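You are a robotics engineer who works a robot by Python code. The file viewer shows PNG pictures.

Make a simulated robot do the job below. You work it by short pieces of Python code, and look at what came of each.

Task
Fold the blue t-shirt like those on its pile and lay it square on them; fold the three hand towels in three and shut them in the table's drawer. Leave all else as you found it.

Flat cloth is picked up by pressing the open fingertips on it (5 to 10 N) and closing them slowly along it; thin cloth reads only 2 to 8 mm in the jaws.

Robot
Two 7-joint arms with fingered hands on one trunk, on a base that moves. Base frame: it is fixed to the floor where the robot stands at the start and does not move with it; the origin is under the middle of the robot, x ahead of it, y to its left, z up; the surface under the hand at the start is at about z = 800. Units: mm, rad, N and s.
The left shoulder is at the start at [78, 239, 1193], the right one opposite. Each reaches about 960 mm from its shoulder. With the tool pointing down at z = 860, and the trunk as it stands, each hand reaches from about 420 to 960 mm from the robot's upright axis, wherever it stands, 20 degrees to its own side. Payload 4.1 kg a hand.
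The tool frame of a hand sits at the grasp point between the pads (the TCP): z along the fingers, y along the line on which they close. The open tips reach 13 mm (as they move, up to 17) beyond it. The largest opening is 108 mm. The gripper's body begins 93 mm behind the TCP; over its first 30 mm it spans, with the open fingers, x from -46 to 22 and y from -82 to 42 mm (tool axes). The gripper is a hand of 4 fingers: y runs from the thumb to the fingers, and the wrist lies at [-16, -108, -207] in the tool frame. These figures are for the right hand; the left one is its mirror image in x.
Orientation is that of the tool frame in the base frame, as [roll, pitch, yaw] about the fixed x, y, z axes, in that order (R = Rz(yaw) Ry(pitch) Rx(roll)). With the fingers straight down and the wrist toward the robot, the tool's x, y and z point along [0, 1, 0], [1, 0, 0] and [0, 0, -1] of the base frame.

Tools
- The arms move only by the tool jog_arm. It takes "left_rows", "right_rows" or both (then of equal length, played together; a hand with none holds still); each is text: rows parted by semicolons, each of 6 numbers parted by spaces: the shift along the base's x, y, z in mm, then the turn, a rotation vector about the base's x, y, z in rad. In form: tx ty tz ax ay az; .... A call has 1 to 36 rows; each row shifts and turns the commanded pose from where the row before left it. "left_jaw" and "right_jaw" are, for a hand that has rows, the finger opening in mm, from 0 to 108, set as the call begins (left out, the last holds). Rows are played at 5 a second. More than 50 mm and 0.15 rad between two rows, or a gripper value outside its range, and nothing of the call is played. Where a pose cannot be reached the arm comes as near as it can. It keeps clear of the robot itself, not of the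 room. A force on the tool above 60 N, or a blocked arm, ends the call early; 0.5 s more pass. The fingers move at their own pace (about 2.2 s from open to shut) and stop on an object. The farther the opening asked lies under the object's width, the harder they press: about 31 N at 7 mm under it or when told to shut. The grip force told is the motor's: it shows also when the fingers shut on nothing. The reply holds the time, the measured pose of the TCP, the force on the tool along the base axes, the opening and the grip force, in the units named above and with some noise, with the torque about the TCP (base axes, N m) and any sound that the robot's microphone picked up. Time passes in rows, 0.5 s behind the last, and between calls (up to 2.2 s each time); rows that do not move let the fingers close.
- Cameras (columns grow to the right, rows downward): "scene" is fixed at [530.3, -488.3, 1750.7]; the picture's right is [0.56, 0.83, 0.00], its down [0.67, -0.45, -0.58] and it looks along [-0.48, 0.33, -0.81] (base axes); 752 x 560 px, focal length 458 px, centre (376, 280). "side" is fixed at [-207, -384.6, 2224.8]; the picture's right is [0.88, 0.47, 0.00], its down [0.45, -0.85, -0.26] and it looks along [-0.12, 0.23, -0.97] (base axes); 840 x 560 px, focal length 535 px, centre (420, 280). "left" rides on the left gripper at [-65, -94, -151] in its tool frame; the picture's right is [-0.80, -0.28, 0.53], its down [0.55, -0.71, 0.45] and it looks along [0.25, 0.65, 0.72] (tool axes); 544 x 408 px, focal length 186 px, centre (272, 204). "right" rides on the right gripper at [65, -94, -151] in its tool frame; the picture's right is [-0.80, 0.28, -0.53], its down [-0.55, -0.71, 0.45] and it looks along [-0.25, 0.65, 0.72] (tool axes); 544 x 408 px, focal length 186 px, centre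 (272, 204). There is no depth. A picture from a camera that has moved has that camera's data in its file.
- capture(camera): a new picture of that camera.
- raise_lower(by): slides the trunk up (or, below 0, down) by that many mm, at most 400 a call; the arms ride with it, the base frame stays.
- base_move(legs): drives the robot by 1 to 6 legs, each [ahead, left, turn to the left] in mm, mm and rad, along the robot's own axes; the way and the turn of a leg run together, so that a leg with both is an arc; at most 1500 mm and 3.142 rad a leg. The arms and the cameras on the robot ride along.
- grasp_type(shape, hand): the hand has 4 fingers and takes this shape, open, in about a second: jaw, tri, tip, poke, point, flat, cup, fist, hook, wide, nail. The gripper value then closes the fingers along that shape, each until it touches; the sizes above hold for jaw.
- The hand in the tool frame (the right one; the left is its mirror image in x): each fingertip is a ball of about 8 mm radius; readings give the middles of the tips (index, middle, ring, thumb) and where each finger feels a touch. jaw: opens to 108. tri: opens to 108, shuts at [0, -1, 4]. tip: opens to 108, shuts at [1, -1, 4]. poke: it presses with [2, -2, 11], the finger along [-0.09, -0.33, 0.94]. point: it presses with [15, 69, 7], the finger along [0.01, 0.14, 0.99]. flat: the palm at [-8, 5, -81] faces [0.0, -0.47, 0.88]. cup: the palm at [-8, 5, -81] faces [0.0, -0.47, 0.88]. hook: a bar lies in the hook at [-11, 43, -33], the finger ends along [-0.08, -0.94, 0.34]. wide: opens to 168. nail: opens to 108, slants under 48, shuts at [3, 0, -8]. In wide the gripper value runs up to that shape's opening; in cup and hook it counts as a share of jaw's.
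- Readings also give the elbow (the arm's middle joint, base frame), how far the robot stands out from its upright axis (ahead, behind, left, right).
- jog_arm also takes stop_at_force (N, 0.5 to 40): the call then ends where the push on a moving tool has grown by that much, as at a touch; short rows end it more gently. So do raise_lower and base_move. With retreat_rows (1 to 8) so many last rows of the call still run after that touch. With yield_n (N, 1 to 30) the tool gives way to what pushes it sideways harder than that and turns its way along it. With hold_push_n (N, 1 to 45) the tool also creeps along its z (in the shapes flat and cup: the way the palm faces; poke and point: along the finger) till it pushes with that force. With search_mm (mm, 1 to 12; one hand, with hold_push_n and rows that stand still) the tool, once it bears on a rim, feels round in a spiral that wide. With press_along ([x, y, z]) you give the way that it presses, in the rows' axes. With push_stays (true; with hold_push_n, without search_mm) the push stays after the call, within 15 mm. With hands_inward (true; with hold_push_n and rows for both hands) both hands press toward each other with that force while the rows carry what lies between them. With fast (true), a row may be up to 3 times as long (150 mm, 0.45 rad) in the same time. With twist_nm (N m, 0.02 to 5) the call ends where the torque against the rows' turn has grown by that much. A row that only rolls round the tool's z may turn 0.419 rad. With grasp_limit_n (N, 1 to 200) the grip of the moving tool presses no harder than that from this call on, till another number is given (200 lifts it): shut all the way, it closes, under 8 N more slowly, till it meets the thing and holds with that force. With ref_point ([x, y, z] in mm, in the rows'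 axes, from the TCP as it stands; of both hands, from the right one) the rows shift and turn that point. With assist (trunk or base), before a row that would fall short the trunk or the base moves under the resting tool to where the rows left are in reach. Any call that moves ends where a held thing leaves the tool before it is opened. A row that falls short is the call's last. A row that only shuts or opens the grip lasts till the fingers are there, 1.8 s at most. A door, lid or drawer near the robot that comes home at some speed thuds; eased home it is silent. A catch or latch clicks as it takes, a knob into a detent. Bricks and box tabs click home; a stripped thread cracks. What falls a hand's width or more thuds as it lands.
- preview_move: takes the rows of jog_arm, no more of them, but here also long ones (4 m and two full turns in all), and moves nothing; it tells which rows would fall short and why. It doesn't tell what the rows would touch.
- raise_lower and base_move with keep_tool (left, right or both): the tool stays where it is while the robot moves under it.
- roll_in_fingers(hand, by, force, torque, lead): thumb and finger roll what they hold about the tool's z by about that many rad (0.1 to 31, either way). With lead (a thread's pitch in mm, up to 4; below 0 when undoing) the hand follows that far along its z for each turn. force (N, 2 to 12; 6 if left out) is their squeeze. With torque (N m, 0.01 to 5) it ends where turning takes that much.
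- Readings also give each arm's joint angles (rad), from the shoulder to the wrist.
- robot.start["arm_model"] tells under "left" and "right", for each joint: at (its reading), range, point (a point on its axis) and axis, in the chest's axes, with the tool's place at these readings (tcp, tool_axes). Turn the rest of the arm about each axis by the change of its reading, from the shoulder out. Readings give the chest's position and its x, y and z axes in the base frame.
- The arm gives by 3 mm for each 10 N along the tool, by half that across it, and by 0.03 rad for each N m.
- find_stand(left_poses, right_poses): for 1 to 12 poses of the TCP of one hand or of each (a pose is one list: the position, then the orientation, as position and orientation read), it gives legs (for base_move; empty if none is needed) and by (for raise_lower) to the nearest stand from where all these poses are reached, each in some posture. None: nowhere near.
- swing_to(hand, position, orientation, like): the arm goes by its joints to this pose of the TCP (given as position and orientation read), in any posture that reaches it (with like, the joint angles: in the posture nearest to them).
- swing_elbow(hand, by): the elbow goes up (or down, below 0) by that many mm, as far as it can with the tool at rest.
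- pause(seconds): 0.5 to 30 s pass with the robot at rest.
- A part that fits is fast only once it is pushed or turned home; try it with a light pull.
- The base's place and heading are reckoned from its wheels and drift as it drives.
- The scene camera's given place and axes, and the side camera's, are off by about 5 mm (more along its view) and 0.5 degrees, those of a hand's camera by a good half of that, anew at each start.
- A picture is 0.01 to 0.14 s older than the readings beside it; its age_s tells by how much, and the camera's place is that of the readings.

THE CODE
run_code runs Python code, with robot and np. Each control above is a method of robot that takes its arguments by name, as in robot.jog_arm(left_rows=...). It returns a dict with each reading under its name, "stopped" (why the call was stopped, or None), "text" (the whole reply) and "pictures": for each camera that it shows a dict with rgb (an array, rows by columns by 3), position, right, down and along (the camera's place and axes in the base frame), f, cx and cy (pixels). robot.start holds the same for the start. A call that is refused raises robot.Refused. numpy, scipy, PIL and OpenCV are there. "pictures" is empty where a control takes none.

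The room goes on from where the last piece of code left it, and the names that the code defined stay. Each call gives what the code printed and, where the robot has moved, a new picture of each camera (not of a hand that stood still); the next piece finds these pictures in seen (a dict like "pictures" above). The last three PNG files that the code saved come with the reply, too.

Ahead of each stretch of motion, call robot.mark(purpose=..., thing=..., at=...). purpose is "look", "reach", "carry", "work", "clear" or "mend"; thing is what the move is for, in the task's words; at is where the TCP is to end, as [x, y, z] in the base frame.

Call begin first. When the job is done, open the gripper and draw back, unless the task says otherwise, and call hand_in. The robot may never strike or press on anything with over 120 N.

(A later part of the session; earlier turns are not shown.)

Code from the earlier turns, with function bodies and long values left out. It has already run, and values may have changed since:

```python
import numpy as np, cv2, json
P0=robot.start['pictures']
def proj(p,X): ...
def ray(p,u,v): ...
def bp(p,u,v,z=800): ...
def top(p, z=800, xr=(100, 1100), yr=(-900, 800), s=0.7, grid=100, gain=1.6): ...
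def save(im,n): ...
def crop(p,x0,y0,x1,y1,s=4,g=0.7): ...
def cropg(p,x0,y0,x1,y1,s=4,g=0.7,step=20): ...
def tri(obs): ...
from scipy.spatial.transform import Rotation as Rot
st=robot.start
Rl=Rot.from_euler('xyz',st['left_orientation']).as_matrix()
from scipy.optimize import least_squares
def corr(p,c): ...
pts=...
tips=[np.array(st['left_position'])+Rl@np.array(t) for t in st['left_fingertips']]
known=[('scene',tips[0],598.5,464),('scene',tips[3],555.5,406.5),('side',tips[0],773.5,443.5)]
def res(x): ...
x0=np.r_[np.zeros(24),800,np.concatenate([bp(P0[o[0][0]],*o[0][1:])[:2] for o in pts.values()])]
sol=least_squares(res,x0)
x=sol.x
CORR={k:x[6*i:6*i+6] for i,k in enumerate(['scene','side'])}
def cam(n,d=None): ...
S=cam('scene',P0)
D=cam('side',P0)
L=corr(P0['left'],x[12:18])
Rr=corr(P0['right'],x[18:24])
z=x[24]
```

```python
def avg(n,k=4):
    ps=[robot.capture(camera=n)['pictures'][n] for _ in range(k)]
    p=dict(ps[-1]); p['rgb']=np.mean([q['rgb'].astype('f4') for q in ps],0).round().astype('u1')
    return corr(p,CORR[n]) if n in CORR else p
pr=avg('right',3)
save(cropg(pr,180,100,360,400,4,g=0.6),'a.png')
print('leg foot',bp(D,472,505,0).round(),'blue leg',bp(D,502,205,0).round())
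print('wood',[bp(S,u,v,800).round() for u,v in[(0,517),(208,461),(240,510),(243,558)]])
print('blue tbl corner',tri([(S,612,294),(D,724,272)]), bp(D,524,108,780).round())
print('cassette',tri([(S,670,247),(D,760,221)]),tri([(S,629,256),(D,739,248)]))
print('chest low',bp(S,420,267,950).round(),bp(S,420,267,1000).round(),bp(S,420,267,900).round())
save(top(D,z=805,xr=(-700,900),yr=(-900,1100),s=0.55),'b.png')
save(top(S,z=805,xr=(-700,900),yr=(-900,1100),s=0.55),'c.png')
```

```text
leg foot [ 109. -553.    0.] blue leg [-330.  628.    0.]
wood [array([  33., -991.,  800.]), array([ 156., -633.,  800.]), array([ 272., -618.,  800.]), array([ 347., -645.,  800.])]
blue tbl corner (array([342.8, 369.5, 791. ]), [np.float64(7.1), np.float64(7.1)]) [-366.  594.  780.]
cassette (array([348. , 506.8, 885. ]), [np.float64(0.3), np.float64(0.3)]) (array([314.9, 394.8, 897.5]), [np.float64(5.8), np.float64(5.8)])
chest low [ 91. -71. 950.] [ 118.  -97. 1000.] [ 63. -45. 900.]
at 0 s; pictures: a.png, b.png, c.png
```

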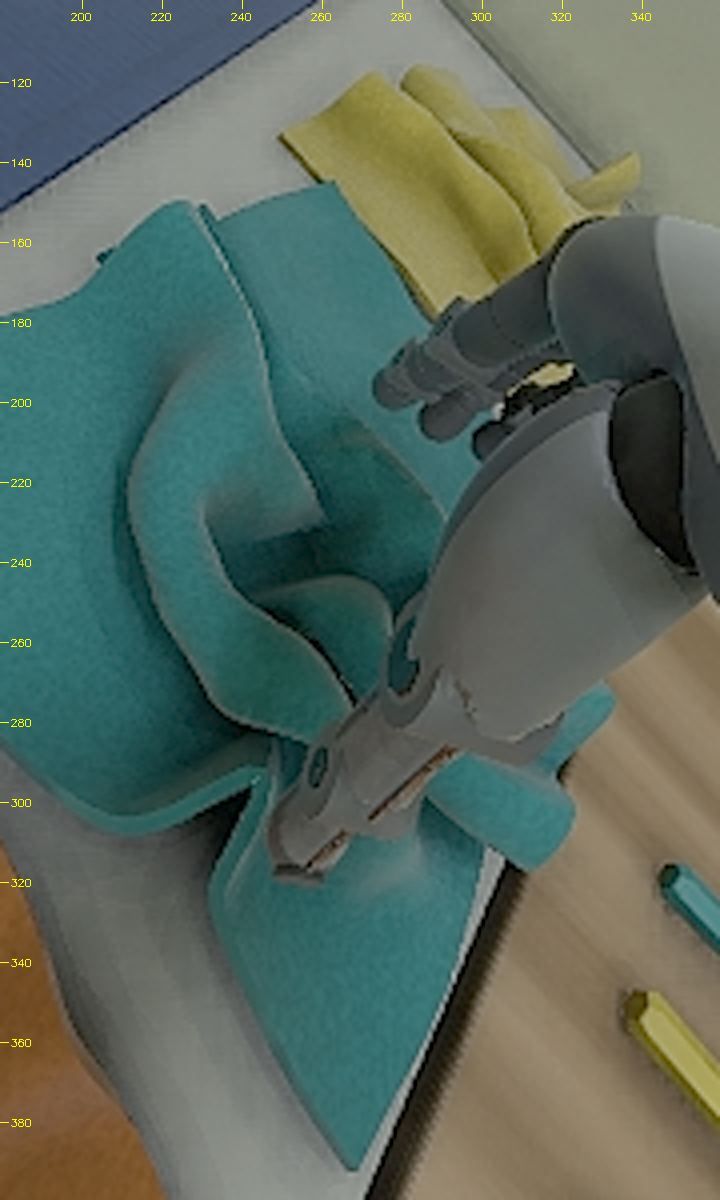

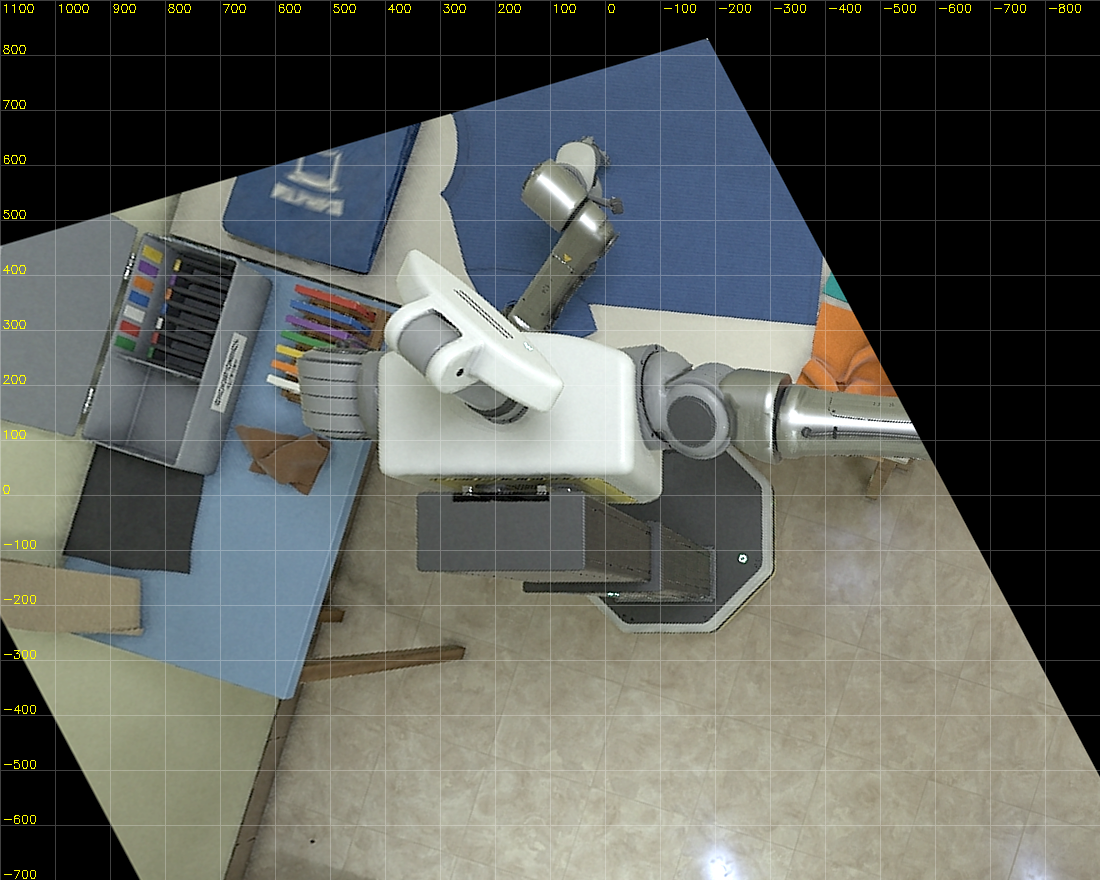

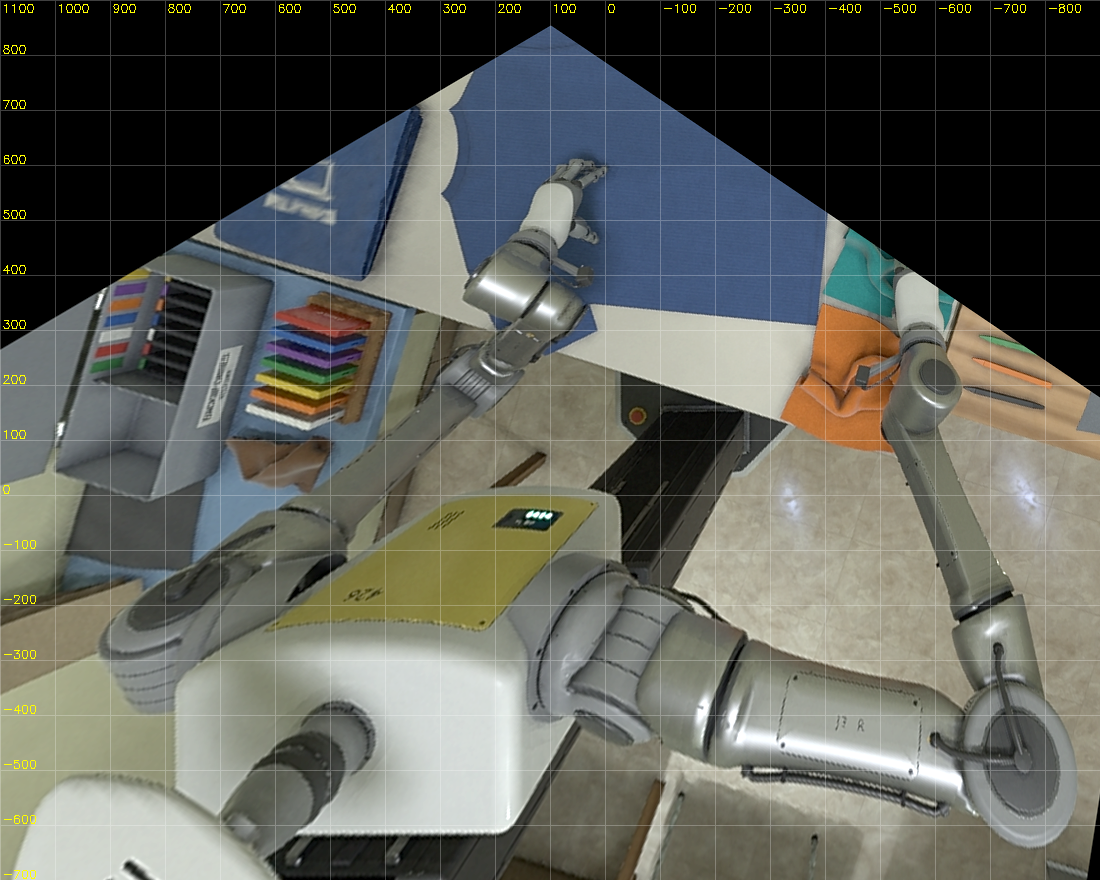

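```python
ST=dict(robot.start)
def upd(r,show=True):
    global ST
    ST.update({k:v for k,v in r.items() if k!='pictures'})
    if show: brief(r)
    return r
def brief(r):
    if r.get('stopped'): print('STOPPED:',r['stopped'])
    for h in('left','right'):
        if h+'_position' in r:
            print(f" {h[0].upper()} p",r[h+'_position'],'o',r[h+'_orientation'],'F',r[h+'_contact_force'],'w',r[h+'_gripper_width'],'g',r[h+'_finger_force'],'el',r.get(h+'_elbow'))
    known={'stopped','text','clock','pictures','chest position','chest axes','stands out','robot x, y, heading','trunk travel left (down, up)'}
    ex={k:v for k,v in r.items() if k not in known and not any(k==h+s for h in('left','right') for s in('_position','_orientation','_contact_force','_moment','_gripper_width','_finger_force','_shape','_fingertips','_joint angles','_elbow'))}
    print(' t',r.get('clock'),'base',r.get('robot x, y, heading'),'chest z',r.get('chest position',[0,0,0])[2],ex if ex else '')
def pos(h): return np.array(ST[h+'_position'],float)
def rot(h): return Rot.from_euler('xyz',ST[h+'_orientation'])
def down(phi,tilt=0,side=0):
    # fingers down; thumb->fingers direction at heading phi; tilt>0: fingers point forward; side: about the closing axis
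    return Rot.from_euler('z',phi)*Rot.from_euler('y',-tilt)*Rot.from_euler('x',side)*Rot.from_euler('xyz',[np.pi,0,np.pi/2])
from scipy.spatial.transform import Slerp
def torows(h,poses):
    p,R=pos(h),rot(h); out=[]
    for q,Q in poses:
        q=np.array(q,float); d=q-p; w=(Q*R.inv()).as_rotvec(); out.append(np.r_[d,w]); p,R=q,Q
    return out
def fmt(rows): return '; '.join(' '.join(f'{v:.2f}' for v in r[:3])+' '+' '.join(f'{v:.4f}' for v in r[3:]) for r in rows)
def path(h,wps,n,ease=True,smooth=True):
    # wps: list of (pos,Rot or None); returns n poses along a smooth curve from the present pose
    Ps=[pos(h)]+[np.array(w[0],float) for w in wps]; Rs=[rot(h)]
    for w in wps: Rs.append(w[1] if w[1] is not None else Rs[-1])
    Ps=np.array(Ps); seg=[max(np.linalg.norm(Ps[i+1]-Ps[i]),330*(Rs[i+1]*Rs[i].inv()).magnitude(),1e-3) for i in range(len(wps))]
    T=np.r_[0,np.cumsum(seg)]; T/=T[-1]
    u=np.arange(1,n+1)/n
    if ease and n>3: u=0.6*u+0.4*(1-np.cos(np.pi*u))/2
    u=np.clip(u,0,1)
    from scipy.interpolate import PchipInterpolator
    X=PchipInterpolator(T,Ps)(u) if smooth and len(wps)>1 else np.stack([np.interp(u,T,Ps[:,i]) for i in range(3)],1)
    Q=Slerp(T,Rot.concatenate(Rs))(u)
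    return [(X[i],Q[i]) for i in range(n)]
def plan(L=None,R=None,step=40,n=None,**kw):
    hs={h:w for h,w in(('left',L),('right',R)) if w is not None}
    k=n or 1
    while True:
        rows={h:torows(h,path(h,w,k,**kw)) for h,w in hs.items()}
        if n or all(np.linalg.norm(r[:3])<=step and np.linalg.norm(r[3:])<=min(0.14,step*0.0035) for v in rows.values() for r in v): break
        k+=1
    return rows
def pv(rows):
    n=len(next(iter(rows.values())))
    print(n,'rows;',robot.preview_move(**{h+'_rows':fmt(v) for h,v in rows.items()})['text'])
def go(rows,lj=None,rj=None,show=True,**kw):
    a={h+'_rows':fmt(v) for h,v in rows.items()}
    if lj is not None:a['left_jaw']=lj
    if rj is not None:a['right_jaw']=rj
    return upd(robot.jog_arm(**a,**kw),show)
O=np.array([549.5,-409.]); A=np.array([0.098,0.9952]); B=np.array([0.9952,-0.098]); PH=-0.098; TZ=805
def sh(s,t,z): return np.r_[O+s*A+t*B,z]
def P6(p,R): return [float(v) for v in np.r_[p,R.as_euler('xyz')]]
print(robot.find_stand(left_poses=[P6(sh(520,-320,815),down(PH)),P6(sh(520,-135,1000),down(PH)),P6(sh(520,60,830),down(PH))],right_poses=[P6(sh(30,-210,815),down(PH)),P6(sh(30,-50,830),down(PH))])['text'])
robot.mark(purpose='reach',thing='blue t-shirt, near sleeve and hem corner',at=sh(520,-320,815).tolist())
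upd(robot.raise_lower(by=100))
r=upd(robot.base_move(legs=[[-180,-60,-0.10]])); print(r['text'])
```

```text
legs: []
by: 100.0
 L p [529.4, -1.3, 932.1] o [-3.138, -0.003, 1.571] F [-1.2, 0.6, 0.8] w 107.4 g 0.0 el [224.0, 204.0, 940.0]
 R p [392.9, -539.0, 958.6] o [-3.138, -0.004, 1.571] F [-0.4, -0.9, -1.7] w 107.8 g 0.0 el [6.0, -614.0, 1357.0]
 t 1.8 base [-2.8, -1.0, 0.006] chest z 1291.8 
 L p [344.4, -106.1, 933.5] o [3.142, -0.003, 1.468] F [0.1, -0.1, -1.1] w 107.4 g 0.0 el [63.0, 130.0, 940.0]
 R p [153.3, -626.7, 959.2] o [-3.14, -0.003, 1.468] F [0.9, -0.5, -0.9] w 107.8 g 0.0 el [-238.0, -661.0, 1357.0]
 t 3.8 base [-177.7, -48.2, -0.104] chest z 1291.8 
clock: 3.8
left_position: [344.4, -106.1, 933.5]
left_orientation: [3.142, -0.003, 1.468]
left_contact_force: [0.1, -0.1, -1.1]
left_moment: [-0.01, 0.02, 0.03]
left_gripper_width: 107.4
left_finger_force: 0.0
left_shape: jaw
left_fingertips: [[-9.3, 61.1, 3.5], [9.9, 60.8, 4.2], [28.1, 63.0, 0.1], [7.2, -61.1, 1.1]]
left_joint angles: [0.356, -0.012, -0.749, 1.986, -0.255, -1.794, 0.766]
left_elbow: [63.0, 130.0, 940.0]
right_position: [153.3, -626.7, 959.2]
right_orientation: [-3.14, -0.003, 1.468]
right_contact_force: [0.9, -0.5, -0.9]
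right_moment: [0.17, 0.03, -0.07]
right_gripper_width: 107.8
right_finger_force: 0.0
right_shape: jaw
right_fingertips: [[9.2, 60.9, 3.8], [-9.5, 62.3, 4.2], [-27.9, 61.5, 0.0], [-6.6, -60.5, 1.6]]
right_joint angles: [-1.068, 1.67, 0.269, 2.19, 0.421, -0.379, 1.197]
right_elbow: [-238.0, -661.0, 1357.0]
trunk travel left (down, up): [-799.0, 141.0]
robot x, y, heading: [-177.7, -48.2, -0.104]
stands out: [610.0, 290.0, 300.0, 680.0]
chest position: [-179.8, -53.8, 1291.8]
chest axes: [[0.9947, -0.1026, -0.0008], [0.1026, 0.9947, 0.0027], [0.0005, -0.0028, 1.0]]
at 4 s; pictures: scene, right, left, side
```

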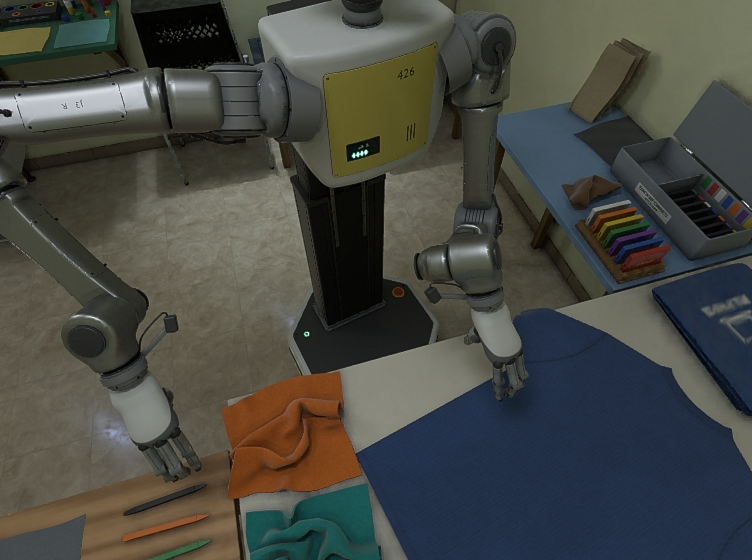

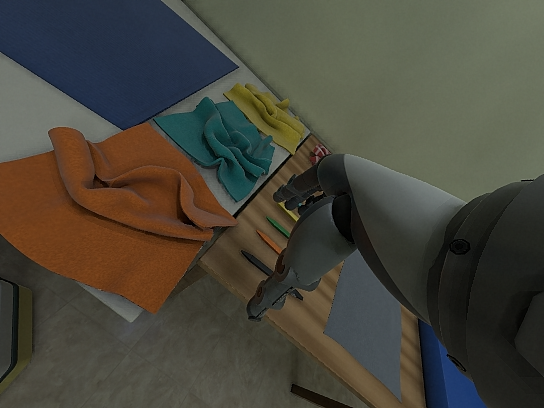

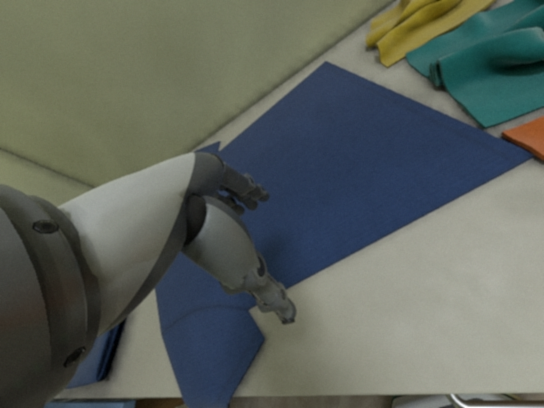

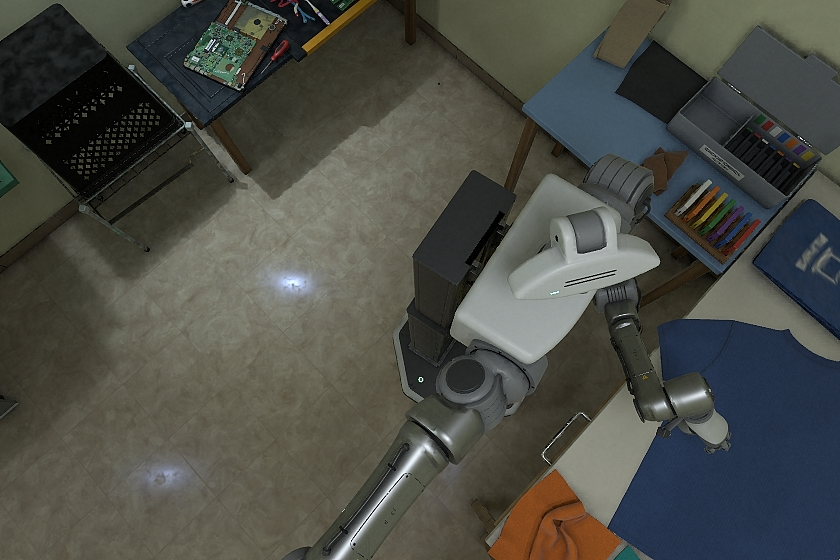

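```python
P1={k:cam(k) for k in seen}
save(top(P1['side'],z=805,xr=(0,700),yr=(-650,450),s=1.1,grid=50),'a.png')
save(top(P1['left'],z=805,xr=(100,1100),yr=(-700,500),s=1.0,grid=50),'b.png')
save(top(P1['right'],z=805,xr=(0,900),yr=(-900,-100),s=1.1,grid=50),'c.png')
```

```text
at 4 s; pictures: a.png, b.png, c.png
```

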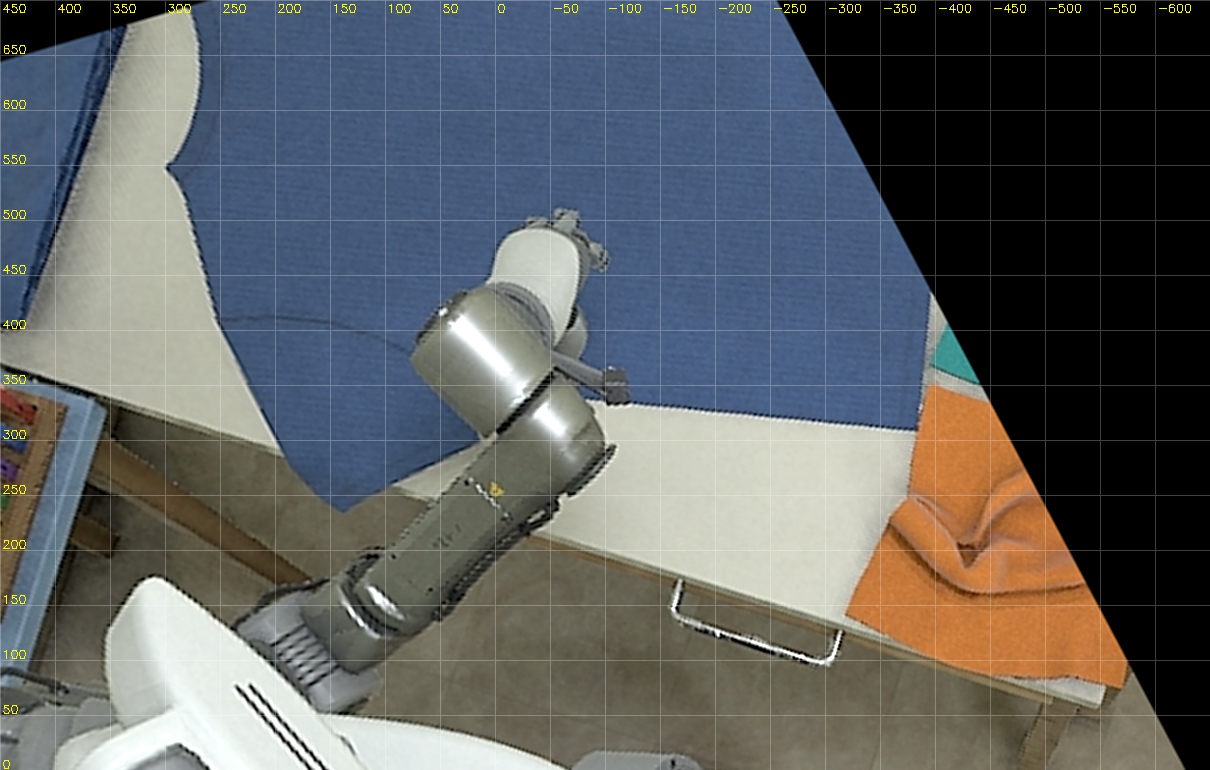

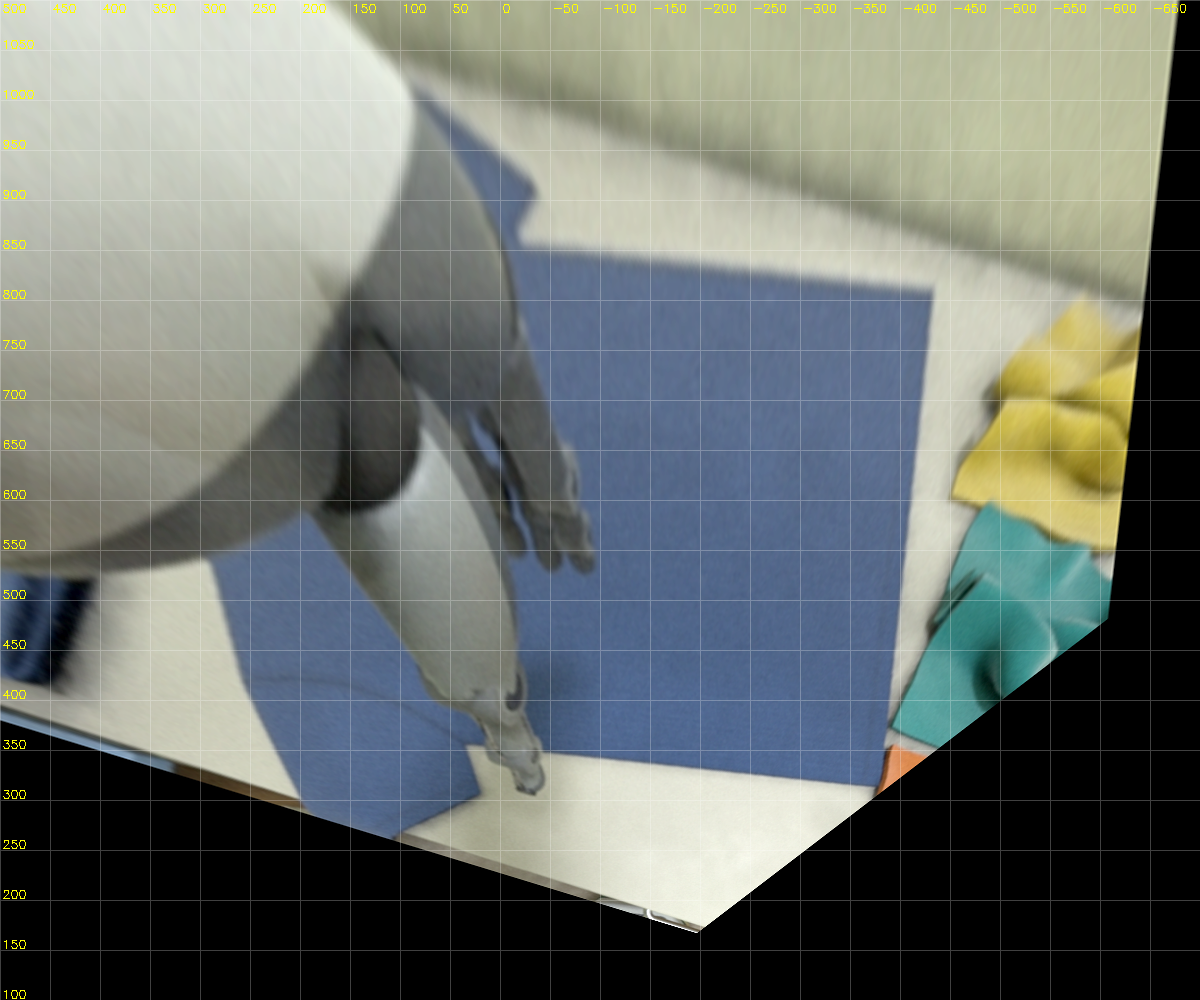

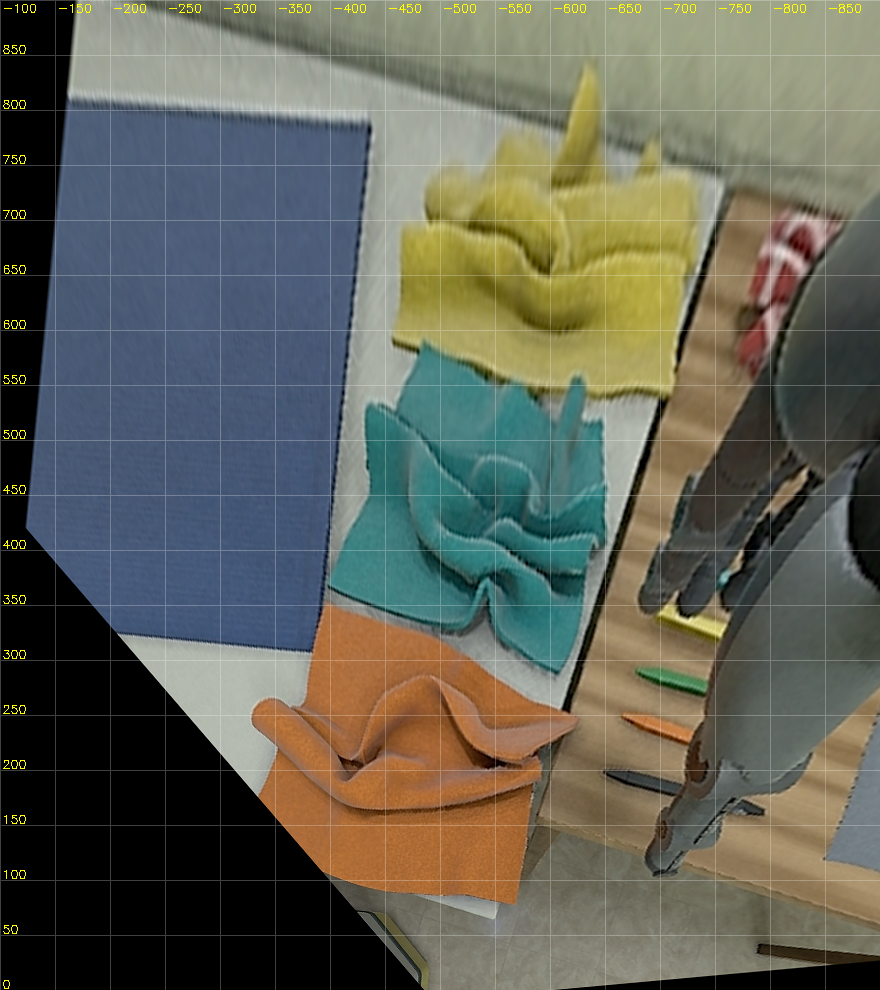

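```python
pS=avg('scene',3); pD=avg('side',3)
save(np.hstack([top(pD,z=825,xr=(350,750),yr=(300,750),s=1.5,grid=50),top(pS,z=825,xr=(350,750),yr=(300,750),s=1.5,grid=50)]),'a.png')
save(cropg(pS,490,290,590,360,9,step=10),'b.png')
save(cropg(pD,630,300,720,390,9,step=10),'c.png')
```

```text
at 4 s; pictures: a.png, b.png, c.png
```

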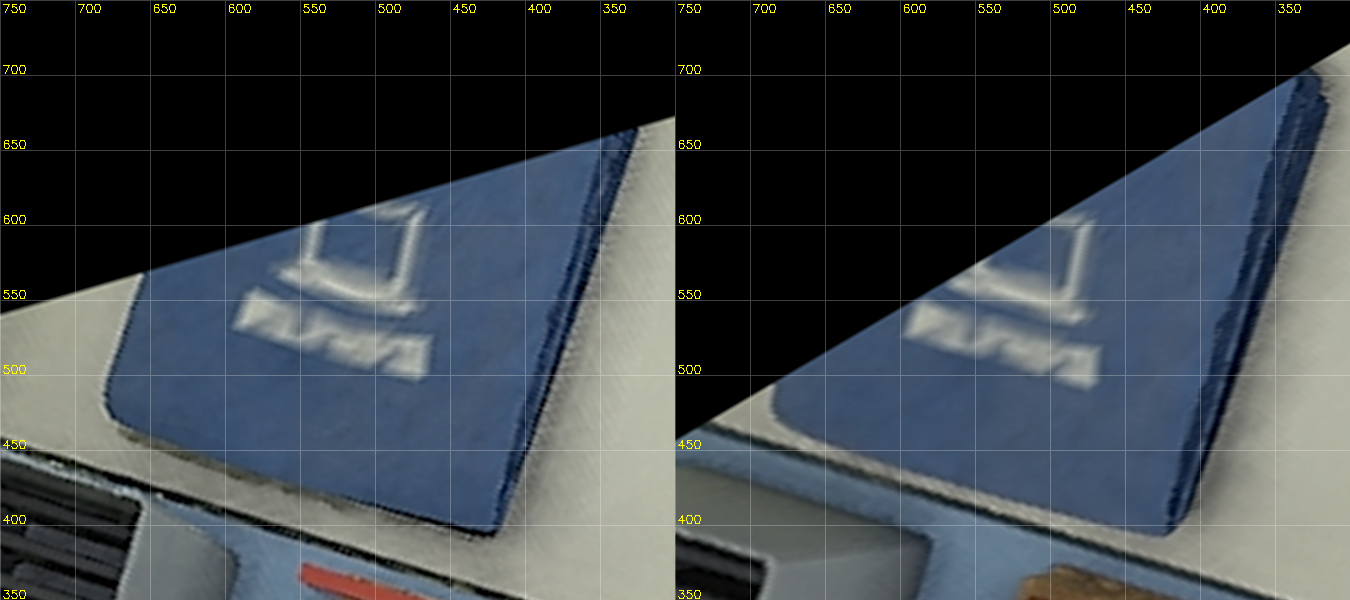

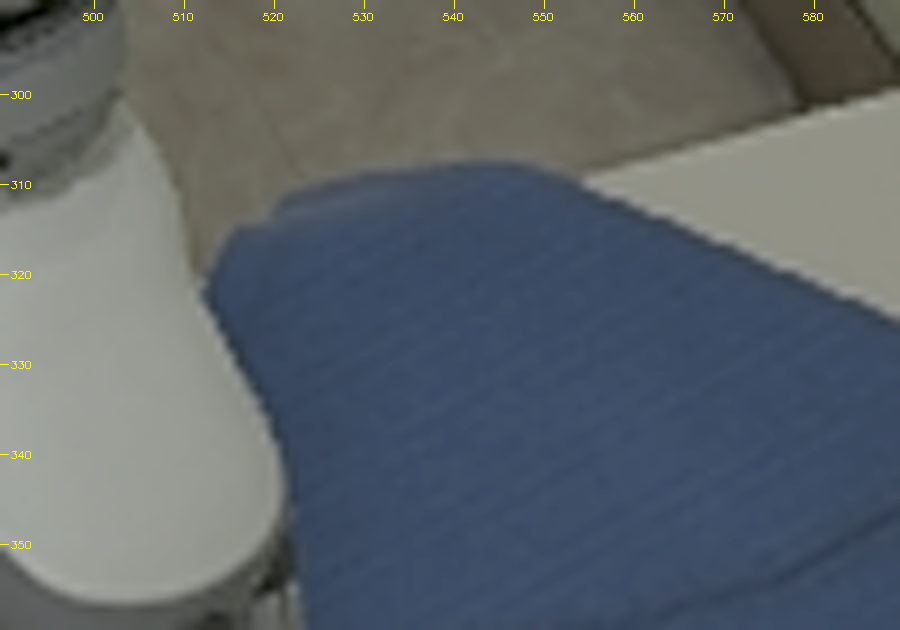

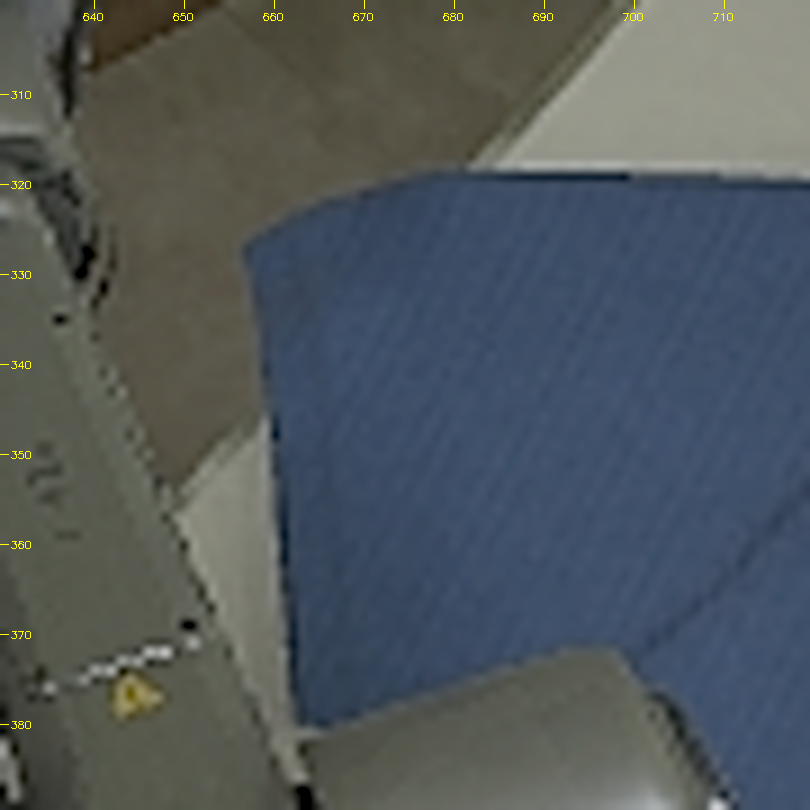

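```python
print(tri([(pS,521,312.5),(pD,657,328)]),tri([(pS,547,308),(pD,676,319)]))
print([bp(pD,u,v,803).round() for u,v in[(683.5,318.5),(701,300.5),(659.5,346.5),(649.5,356.5)]],[bp(pS,u,v,803).round() for u,v in[(554.5,310),(590,299.5)]])
N=np.array([np.cos(-0.309),np.sin(-0.309)]); V=np.array([-N[1],N[0]])
RL=down(-0.28,tilt=np.pi/2)
edge=np.array([273.,146.])
preL=np.r_[edge-70*N,800]
RR=down(PH+0.70)
cR=sh(10,-231,0)[:2]+33*np.array([np.cos(PH+.7),np.sin(PH+.7)]); print(cR)
rows=plan(L=[([235,30,925],down(-0.2,tilt=0.6)),([185,150,860],down(-0.28,tilt=1.25)),(preL,RL)],R=[([290,-430,930],down(PH+0.5)),(np.r_[cR,850],RR)],step=40)
pv(rows)
```

```text
(array([246. , 147.3, 770.6]), [np.float64(1.4), np.float64(1.4)]) (array([277.9, 190.5, 792.8]), [np.float64(2.7), np.float64(2.7)])
[array([290., 195., 803.]), array([315., 264., 803.]), array([261.,  93., 803.]), array([247.,  56., 803.])] [array([296., 197., 803.]), array([323., 292., 803.])]
[ 347.78755444 -357.72236353]
14 rows; every row is in reach
left fingertips at the last pose, as now bent (base frame): [[208.0, 159.0, 861.0], [213.0, 177.0, 861.0], [214.0, 196.0, 862.0], [210.0, 175.0, 739.0]]
right fingertips at the last pose, as now bent (base frame): [[393.0, -314.0, 847.0], [405.0, -329.0, 847.0], [415.0, -344.0, 851.0], [302.0, -397.0, 849.0]]
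at 4 s; pictures: scene, side
```

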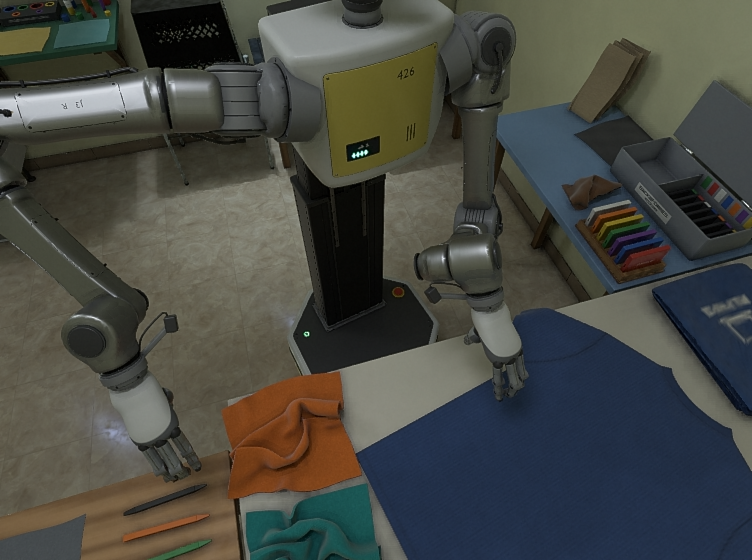

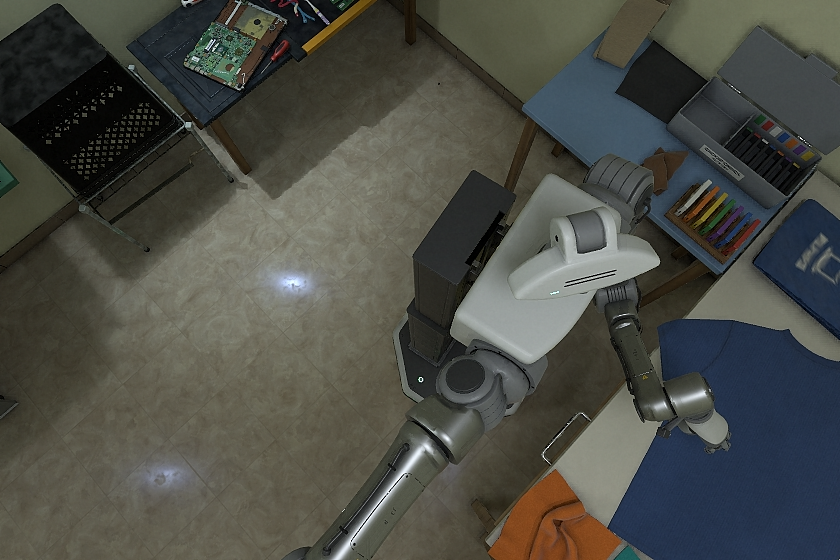

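```python
robot.mark(purpose='reach',thing='blue t-shirt, near sleeve tip and hem corner',at=[262,150,802])
r=go(rows,lj=85,rj=50); print(r['left_joint angles'],r['right_joint angles'],r['right_fingertips'],r['left_fingertips'])
```

```text
L p [207.8, 168.8, 799.3] o [1.57, -0.003, 1.286] F [-1.2, -2.0, 2.0] w 84.7 g 0.1 el [-89.0, 392.0, 972.0]
 R p [348.6, -356.5, 851.1] o [3.142, 0.0, 2.175] F [-0.3, -0.6, 0.0] w 50.3 g 0.0 el [-9.0, -622.0, 1129.0]
 t 7.6 base [-177.5, -48.1, -0.104] chest z 1292.0 {"left joints allow a turn about the tool's z of": [3.84, -0.175], "right joints allow a turn about the tool's z of": [1.745, -3.665]}
[-0.11, 0.648, -0.956, 1.126, -2.302, -1.682, 2.908] [0.476, 1.077, -0.976, 2.023, 0.74, -0.749, 0.4] [[8.1, 33.1, 3.9], [-10.0, 32.5, 3.9], [-26.8, 33.9, -0.5], [-2.9, -33.0, 3.1]] [[-9.3, 49.4, 4.1], [10.4, 51.5, 4.3], [26.2, 51.1, -0.5], [6.6, -50.9, 2.7]]
at 8 s; pictures: scene, right, left, side
```

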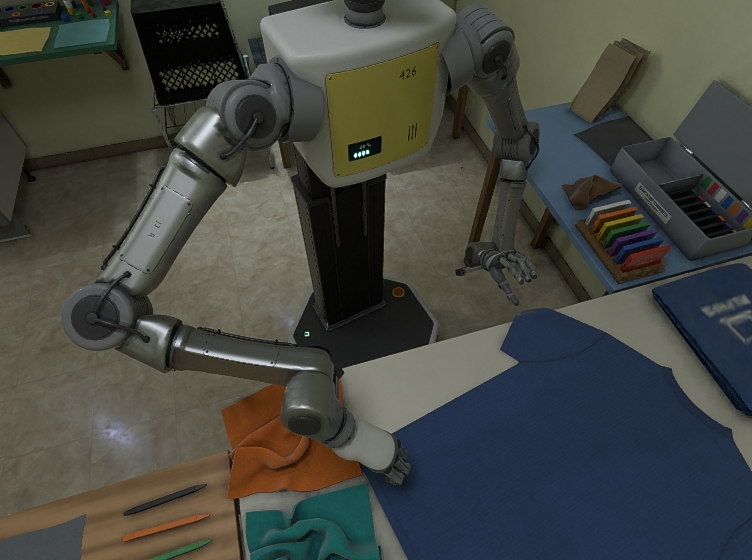

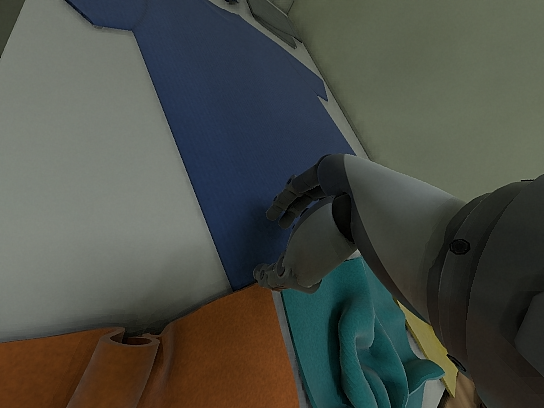

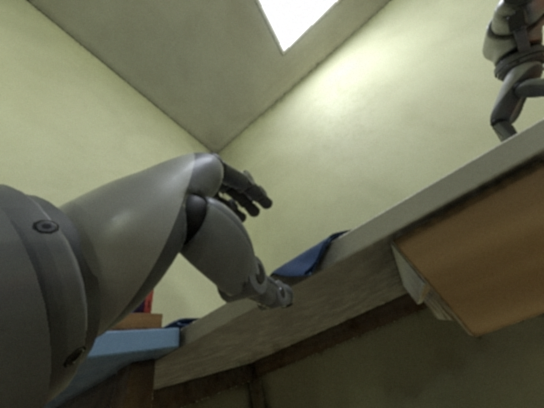

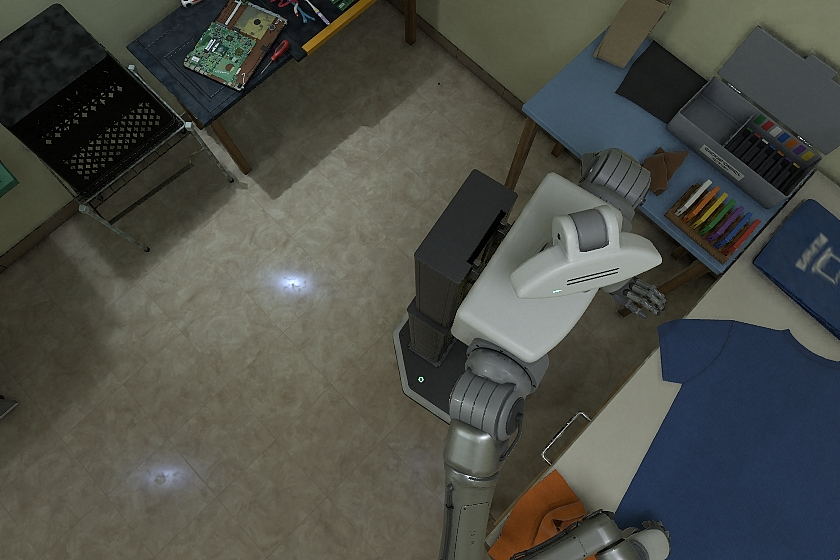

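```python
P2={k:cam(k) for k in seen}
def ov(p,pts,x0,y0,x1,y1,s=5,g=0.6,step=10):
    im=cropg(p,x0,y0,x1,y1,s,g,step)
    for X in pts:
        uv,_=proj(p,X); cv2.circle(im,(int((uv[0]-x0)*s),int((uv[1]-y0)*s)),4,(255,0,255),1)
    return im
def tipsW(h,p=None,R=None): 
    return [(pos(h) if p is None else np.array(p))+(rot(h) if R is None else R).apply(t) for t in ST[h+'_fingertips']]
E=[np.r_[np.array([277.,147])+k*V,803] for k in range(-200,200,25)]
save(ov(P2['left'],[[246,147,771]]+E+tipsW('left'),230,190,420,330,5),'a.png')
save(ov(P2['right'],tipsW('right',[348.6,-356.5,817])+[[310,-383,805]],180,190,340,340,6),'b.png')
save(top(P2['right'],z=805,xr=(200,1100),yr=(-550,550),s=1.0,grid=50),'c.png')
```

```text
at 8 s; pictures: a.png, b.png, c.png
```

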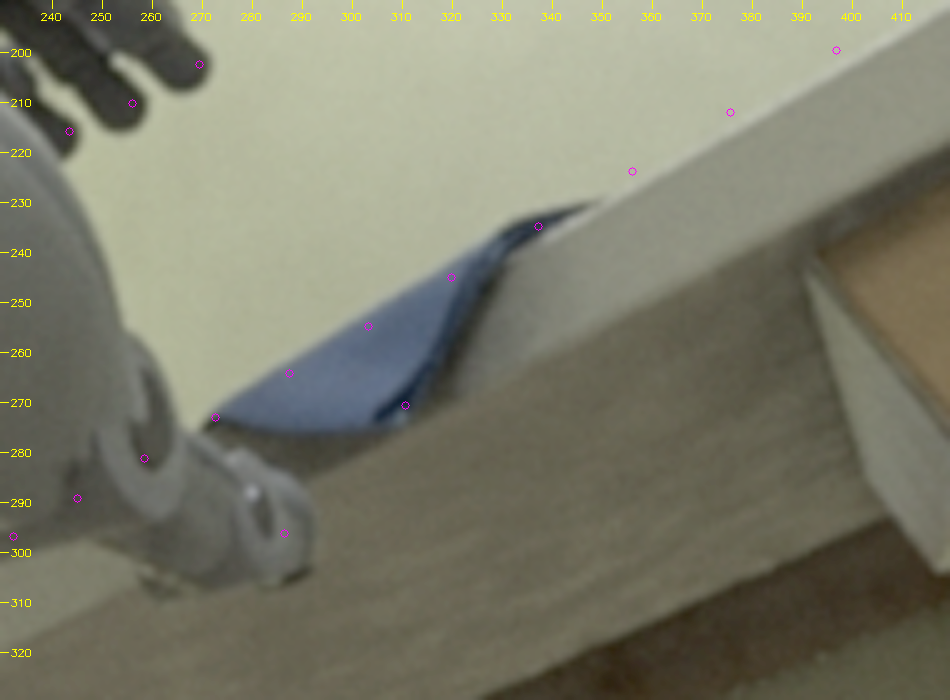

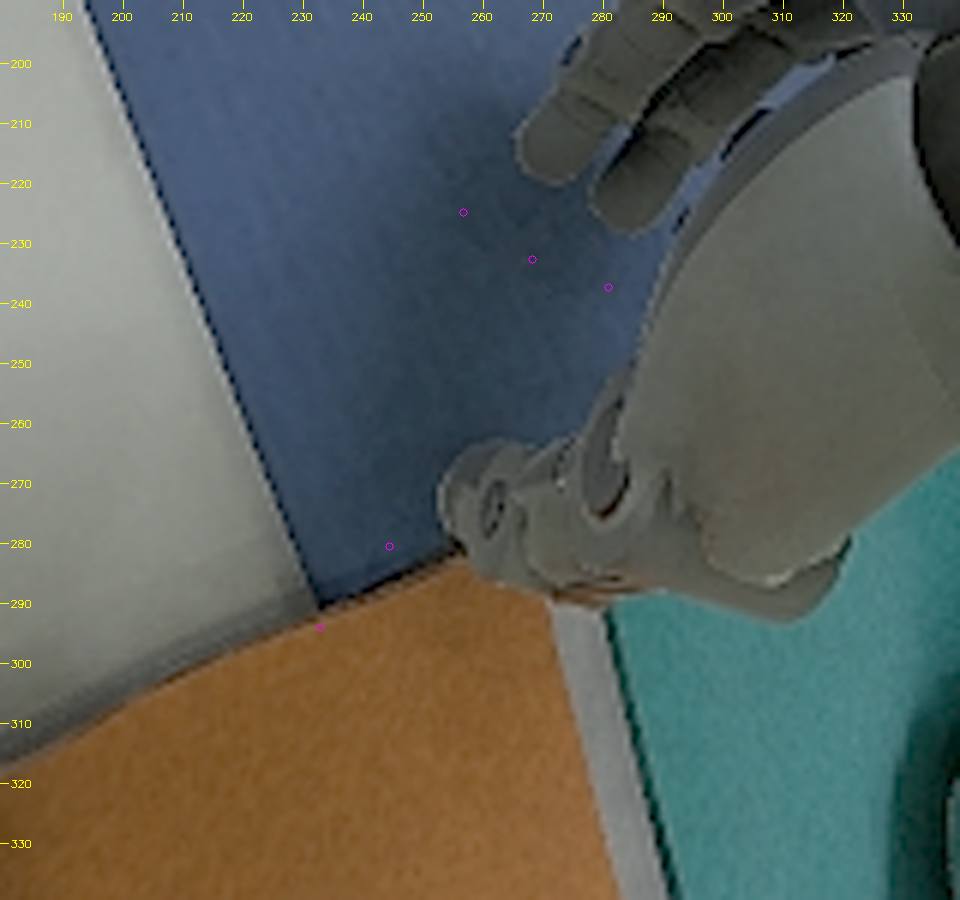

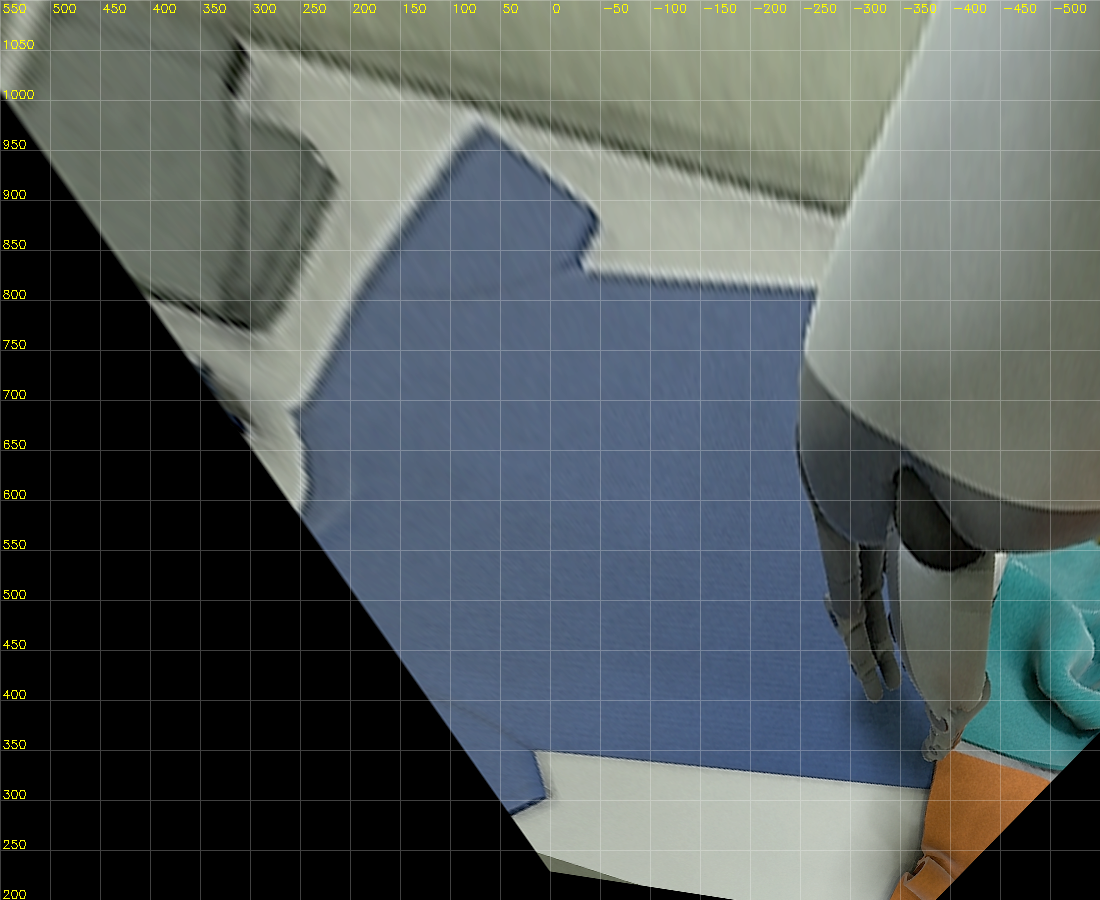

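```python
go(plan(L=[([259,156,802],RL)],R=[([349,-353,822],RR)],step=18))
r=go(plan(R=[([349,-353,806],RR)],n=4,ease=False),stop_at_force=6); print(r['text'])
```

```text
L p [257.8, 155.5, 802.5] o [1.574, 0.004, 1.295] F [-0.9, 0.2, 2.4] w 84.7 g 0.0 el [-60.0, 381.0, 965.0]
 R p [348.1, -353.0, 821.9] o [3.142, 0.0, 2.175] F [-0.1, -1.5, -0.2] w 50.3 g 0.0 el [-10.0, -612.0, 1110.0]
 t 9.4 base [-177.5, -48.1, -0.104] chest z 1292.0 {"left joints allow a turn about the tool's z of": [3.491, -0.175], "right joints allow a turn about the tool's z of": [2.443, -3.665]}
STOPPED: stopped in row 4 (right hand): the force on the tool changed by as much as was asked; the commanded pose now lies on the row's line, as far along as the tool got
 L p [257.9, 155.5, 802.4] o [1.574, 0.004, 1.295] F [-0.9, -0.4, 1.6] w 84.7 g 0.0 el [-60.0, 381.0, 965.0]
 R p [349.4, -352.8, 814.6] o [3.138, 0.0, 2.175] F [-0.1, 0.2, 2.2] w 49.6 g 0.1 el [-10.0, -610.0, 1105.0]
 t 10.8 base [-177.5, -48.1, -0.104] chest z 1291.9 {"right joints allow a turn about the tool's z of": [2.443, -3.665], 'stopped in row 4 (right hand)': "the force on the tool changed by as much as was asked; the commanded pose now lies on the row's line, as far along as the tool got"}
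clock: 10.8
left_position: [257.9, 155.5, 802.4]
left_orientation: [1.574, 0.004, 1.295]
left_contact_force: [-0.9, -0.4, 1.6]
left_moment: [-0.2, 0.4, -0.05]
left_gripper_width: 84.7
left_finger_force: 0.0
left_shape: jaw
left_fingertips: [[-9.3, 49.4, 4.1], [10.4, 51.5, 4.3], [26.2, 51.1, -0.5], [6.6, -50.9, 2.7]]
left_joint angles: [-0.031, 0.62, -0.946, 1.098, -2.265, -1.62, 2.916]
left_elbow: [-60.0, 381.0, 965.0]
right_position: [349.4, -352.8, 814.6]
right_orientation: [3.138, 0.0, 2.175]
right_contact_force: [-0.1, 0.2, 2.2]
right_moment: [0.0, -0.21, 0.07]
right_gripper_width: 49.6
right_finger_force: 0.1
right_shape: jaw
right_fingertips: [[8.7, 31.8, 5.1], [-10.3, 31.9, 4.5], [-26.8, 33.9, -0.5], [-2.9, -33.0, 3.1]]
right_joint angles: [0.443, 1.016, -0.991, 1.944, 0.691, -0.709, 0.377]
right_elbow: [-10.0, -610.0, 1105.0]
right joints allow a turn about the tool's z of: [2.443, -3.665]
trunk travel left (down, up): [-799.0, 141.0]
robot x, y, heading: [-177.5, -48.1, -0.104]
stands out: [630.0, 290.0, 520.0, 620.0]
chest position: [-177.6, -50.7, 1291.9]
chest axes: [[0.9948, -0.1022, -0.0021], [0.1022, 0.9948, 0.0002], [0.0021, -0.0004, 1.0]]
stopped in row 4 (right hand): the force on the tool changed by as much as was asked; the commanded pose now lies on the row's line, as far along as the tool got
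at 11 s; pictures: scene, right, left, side
```

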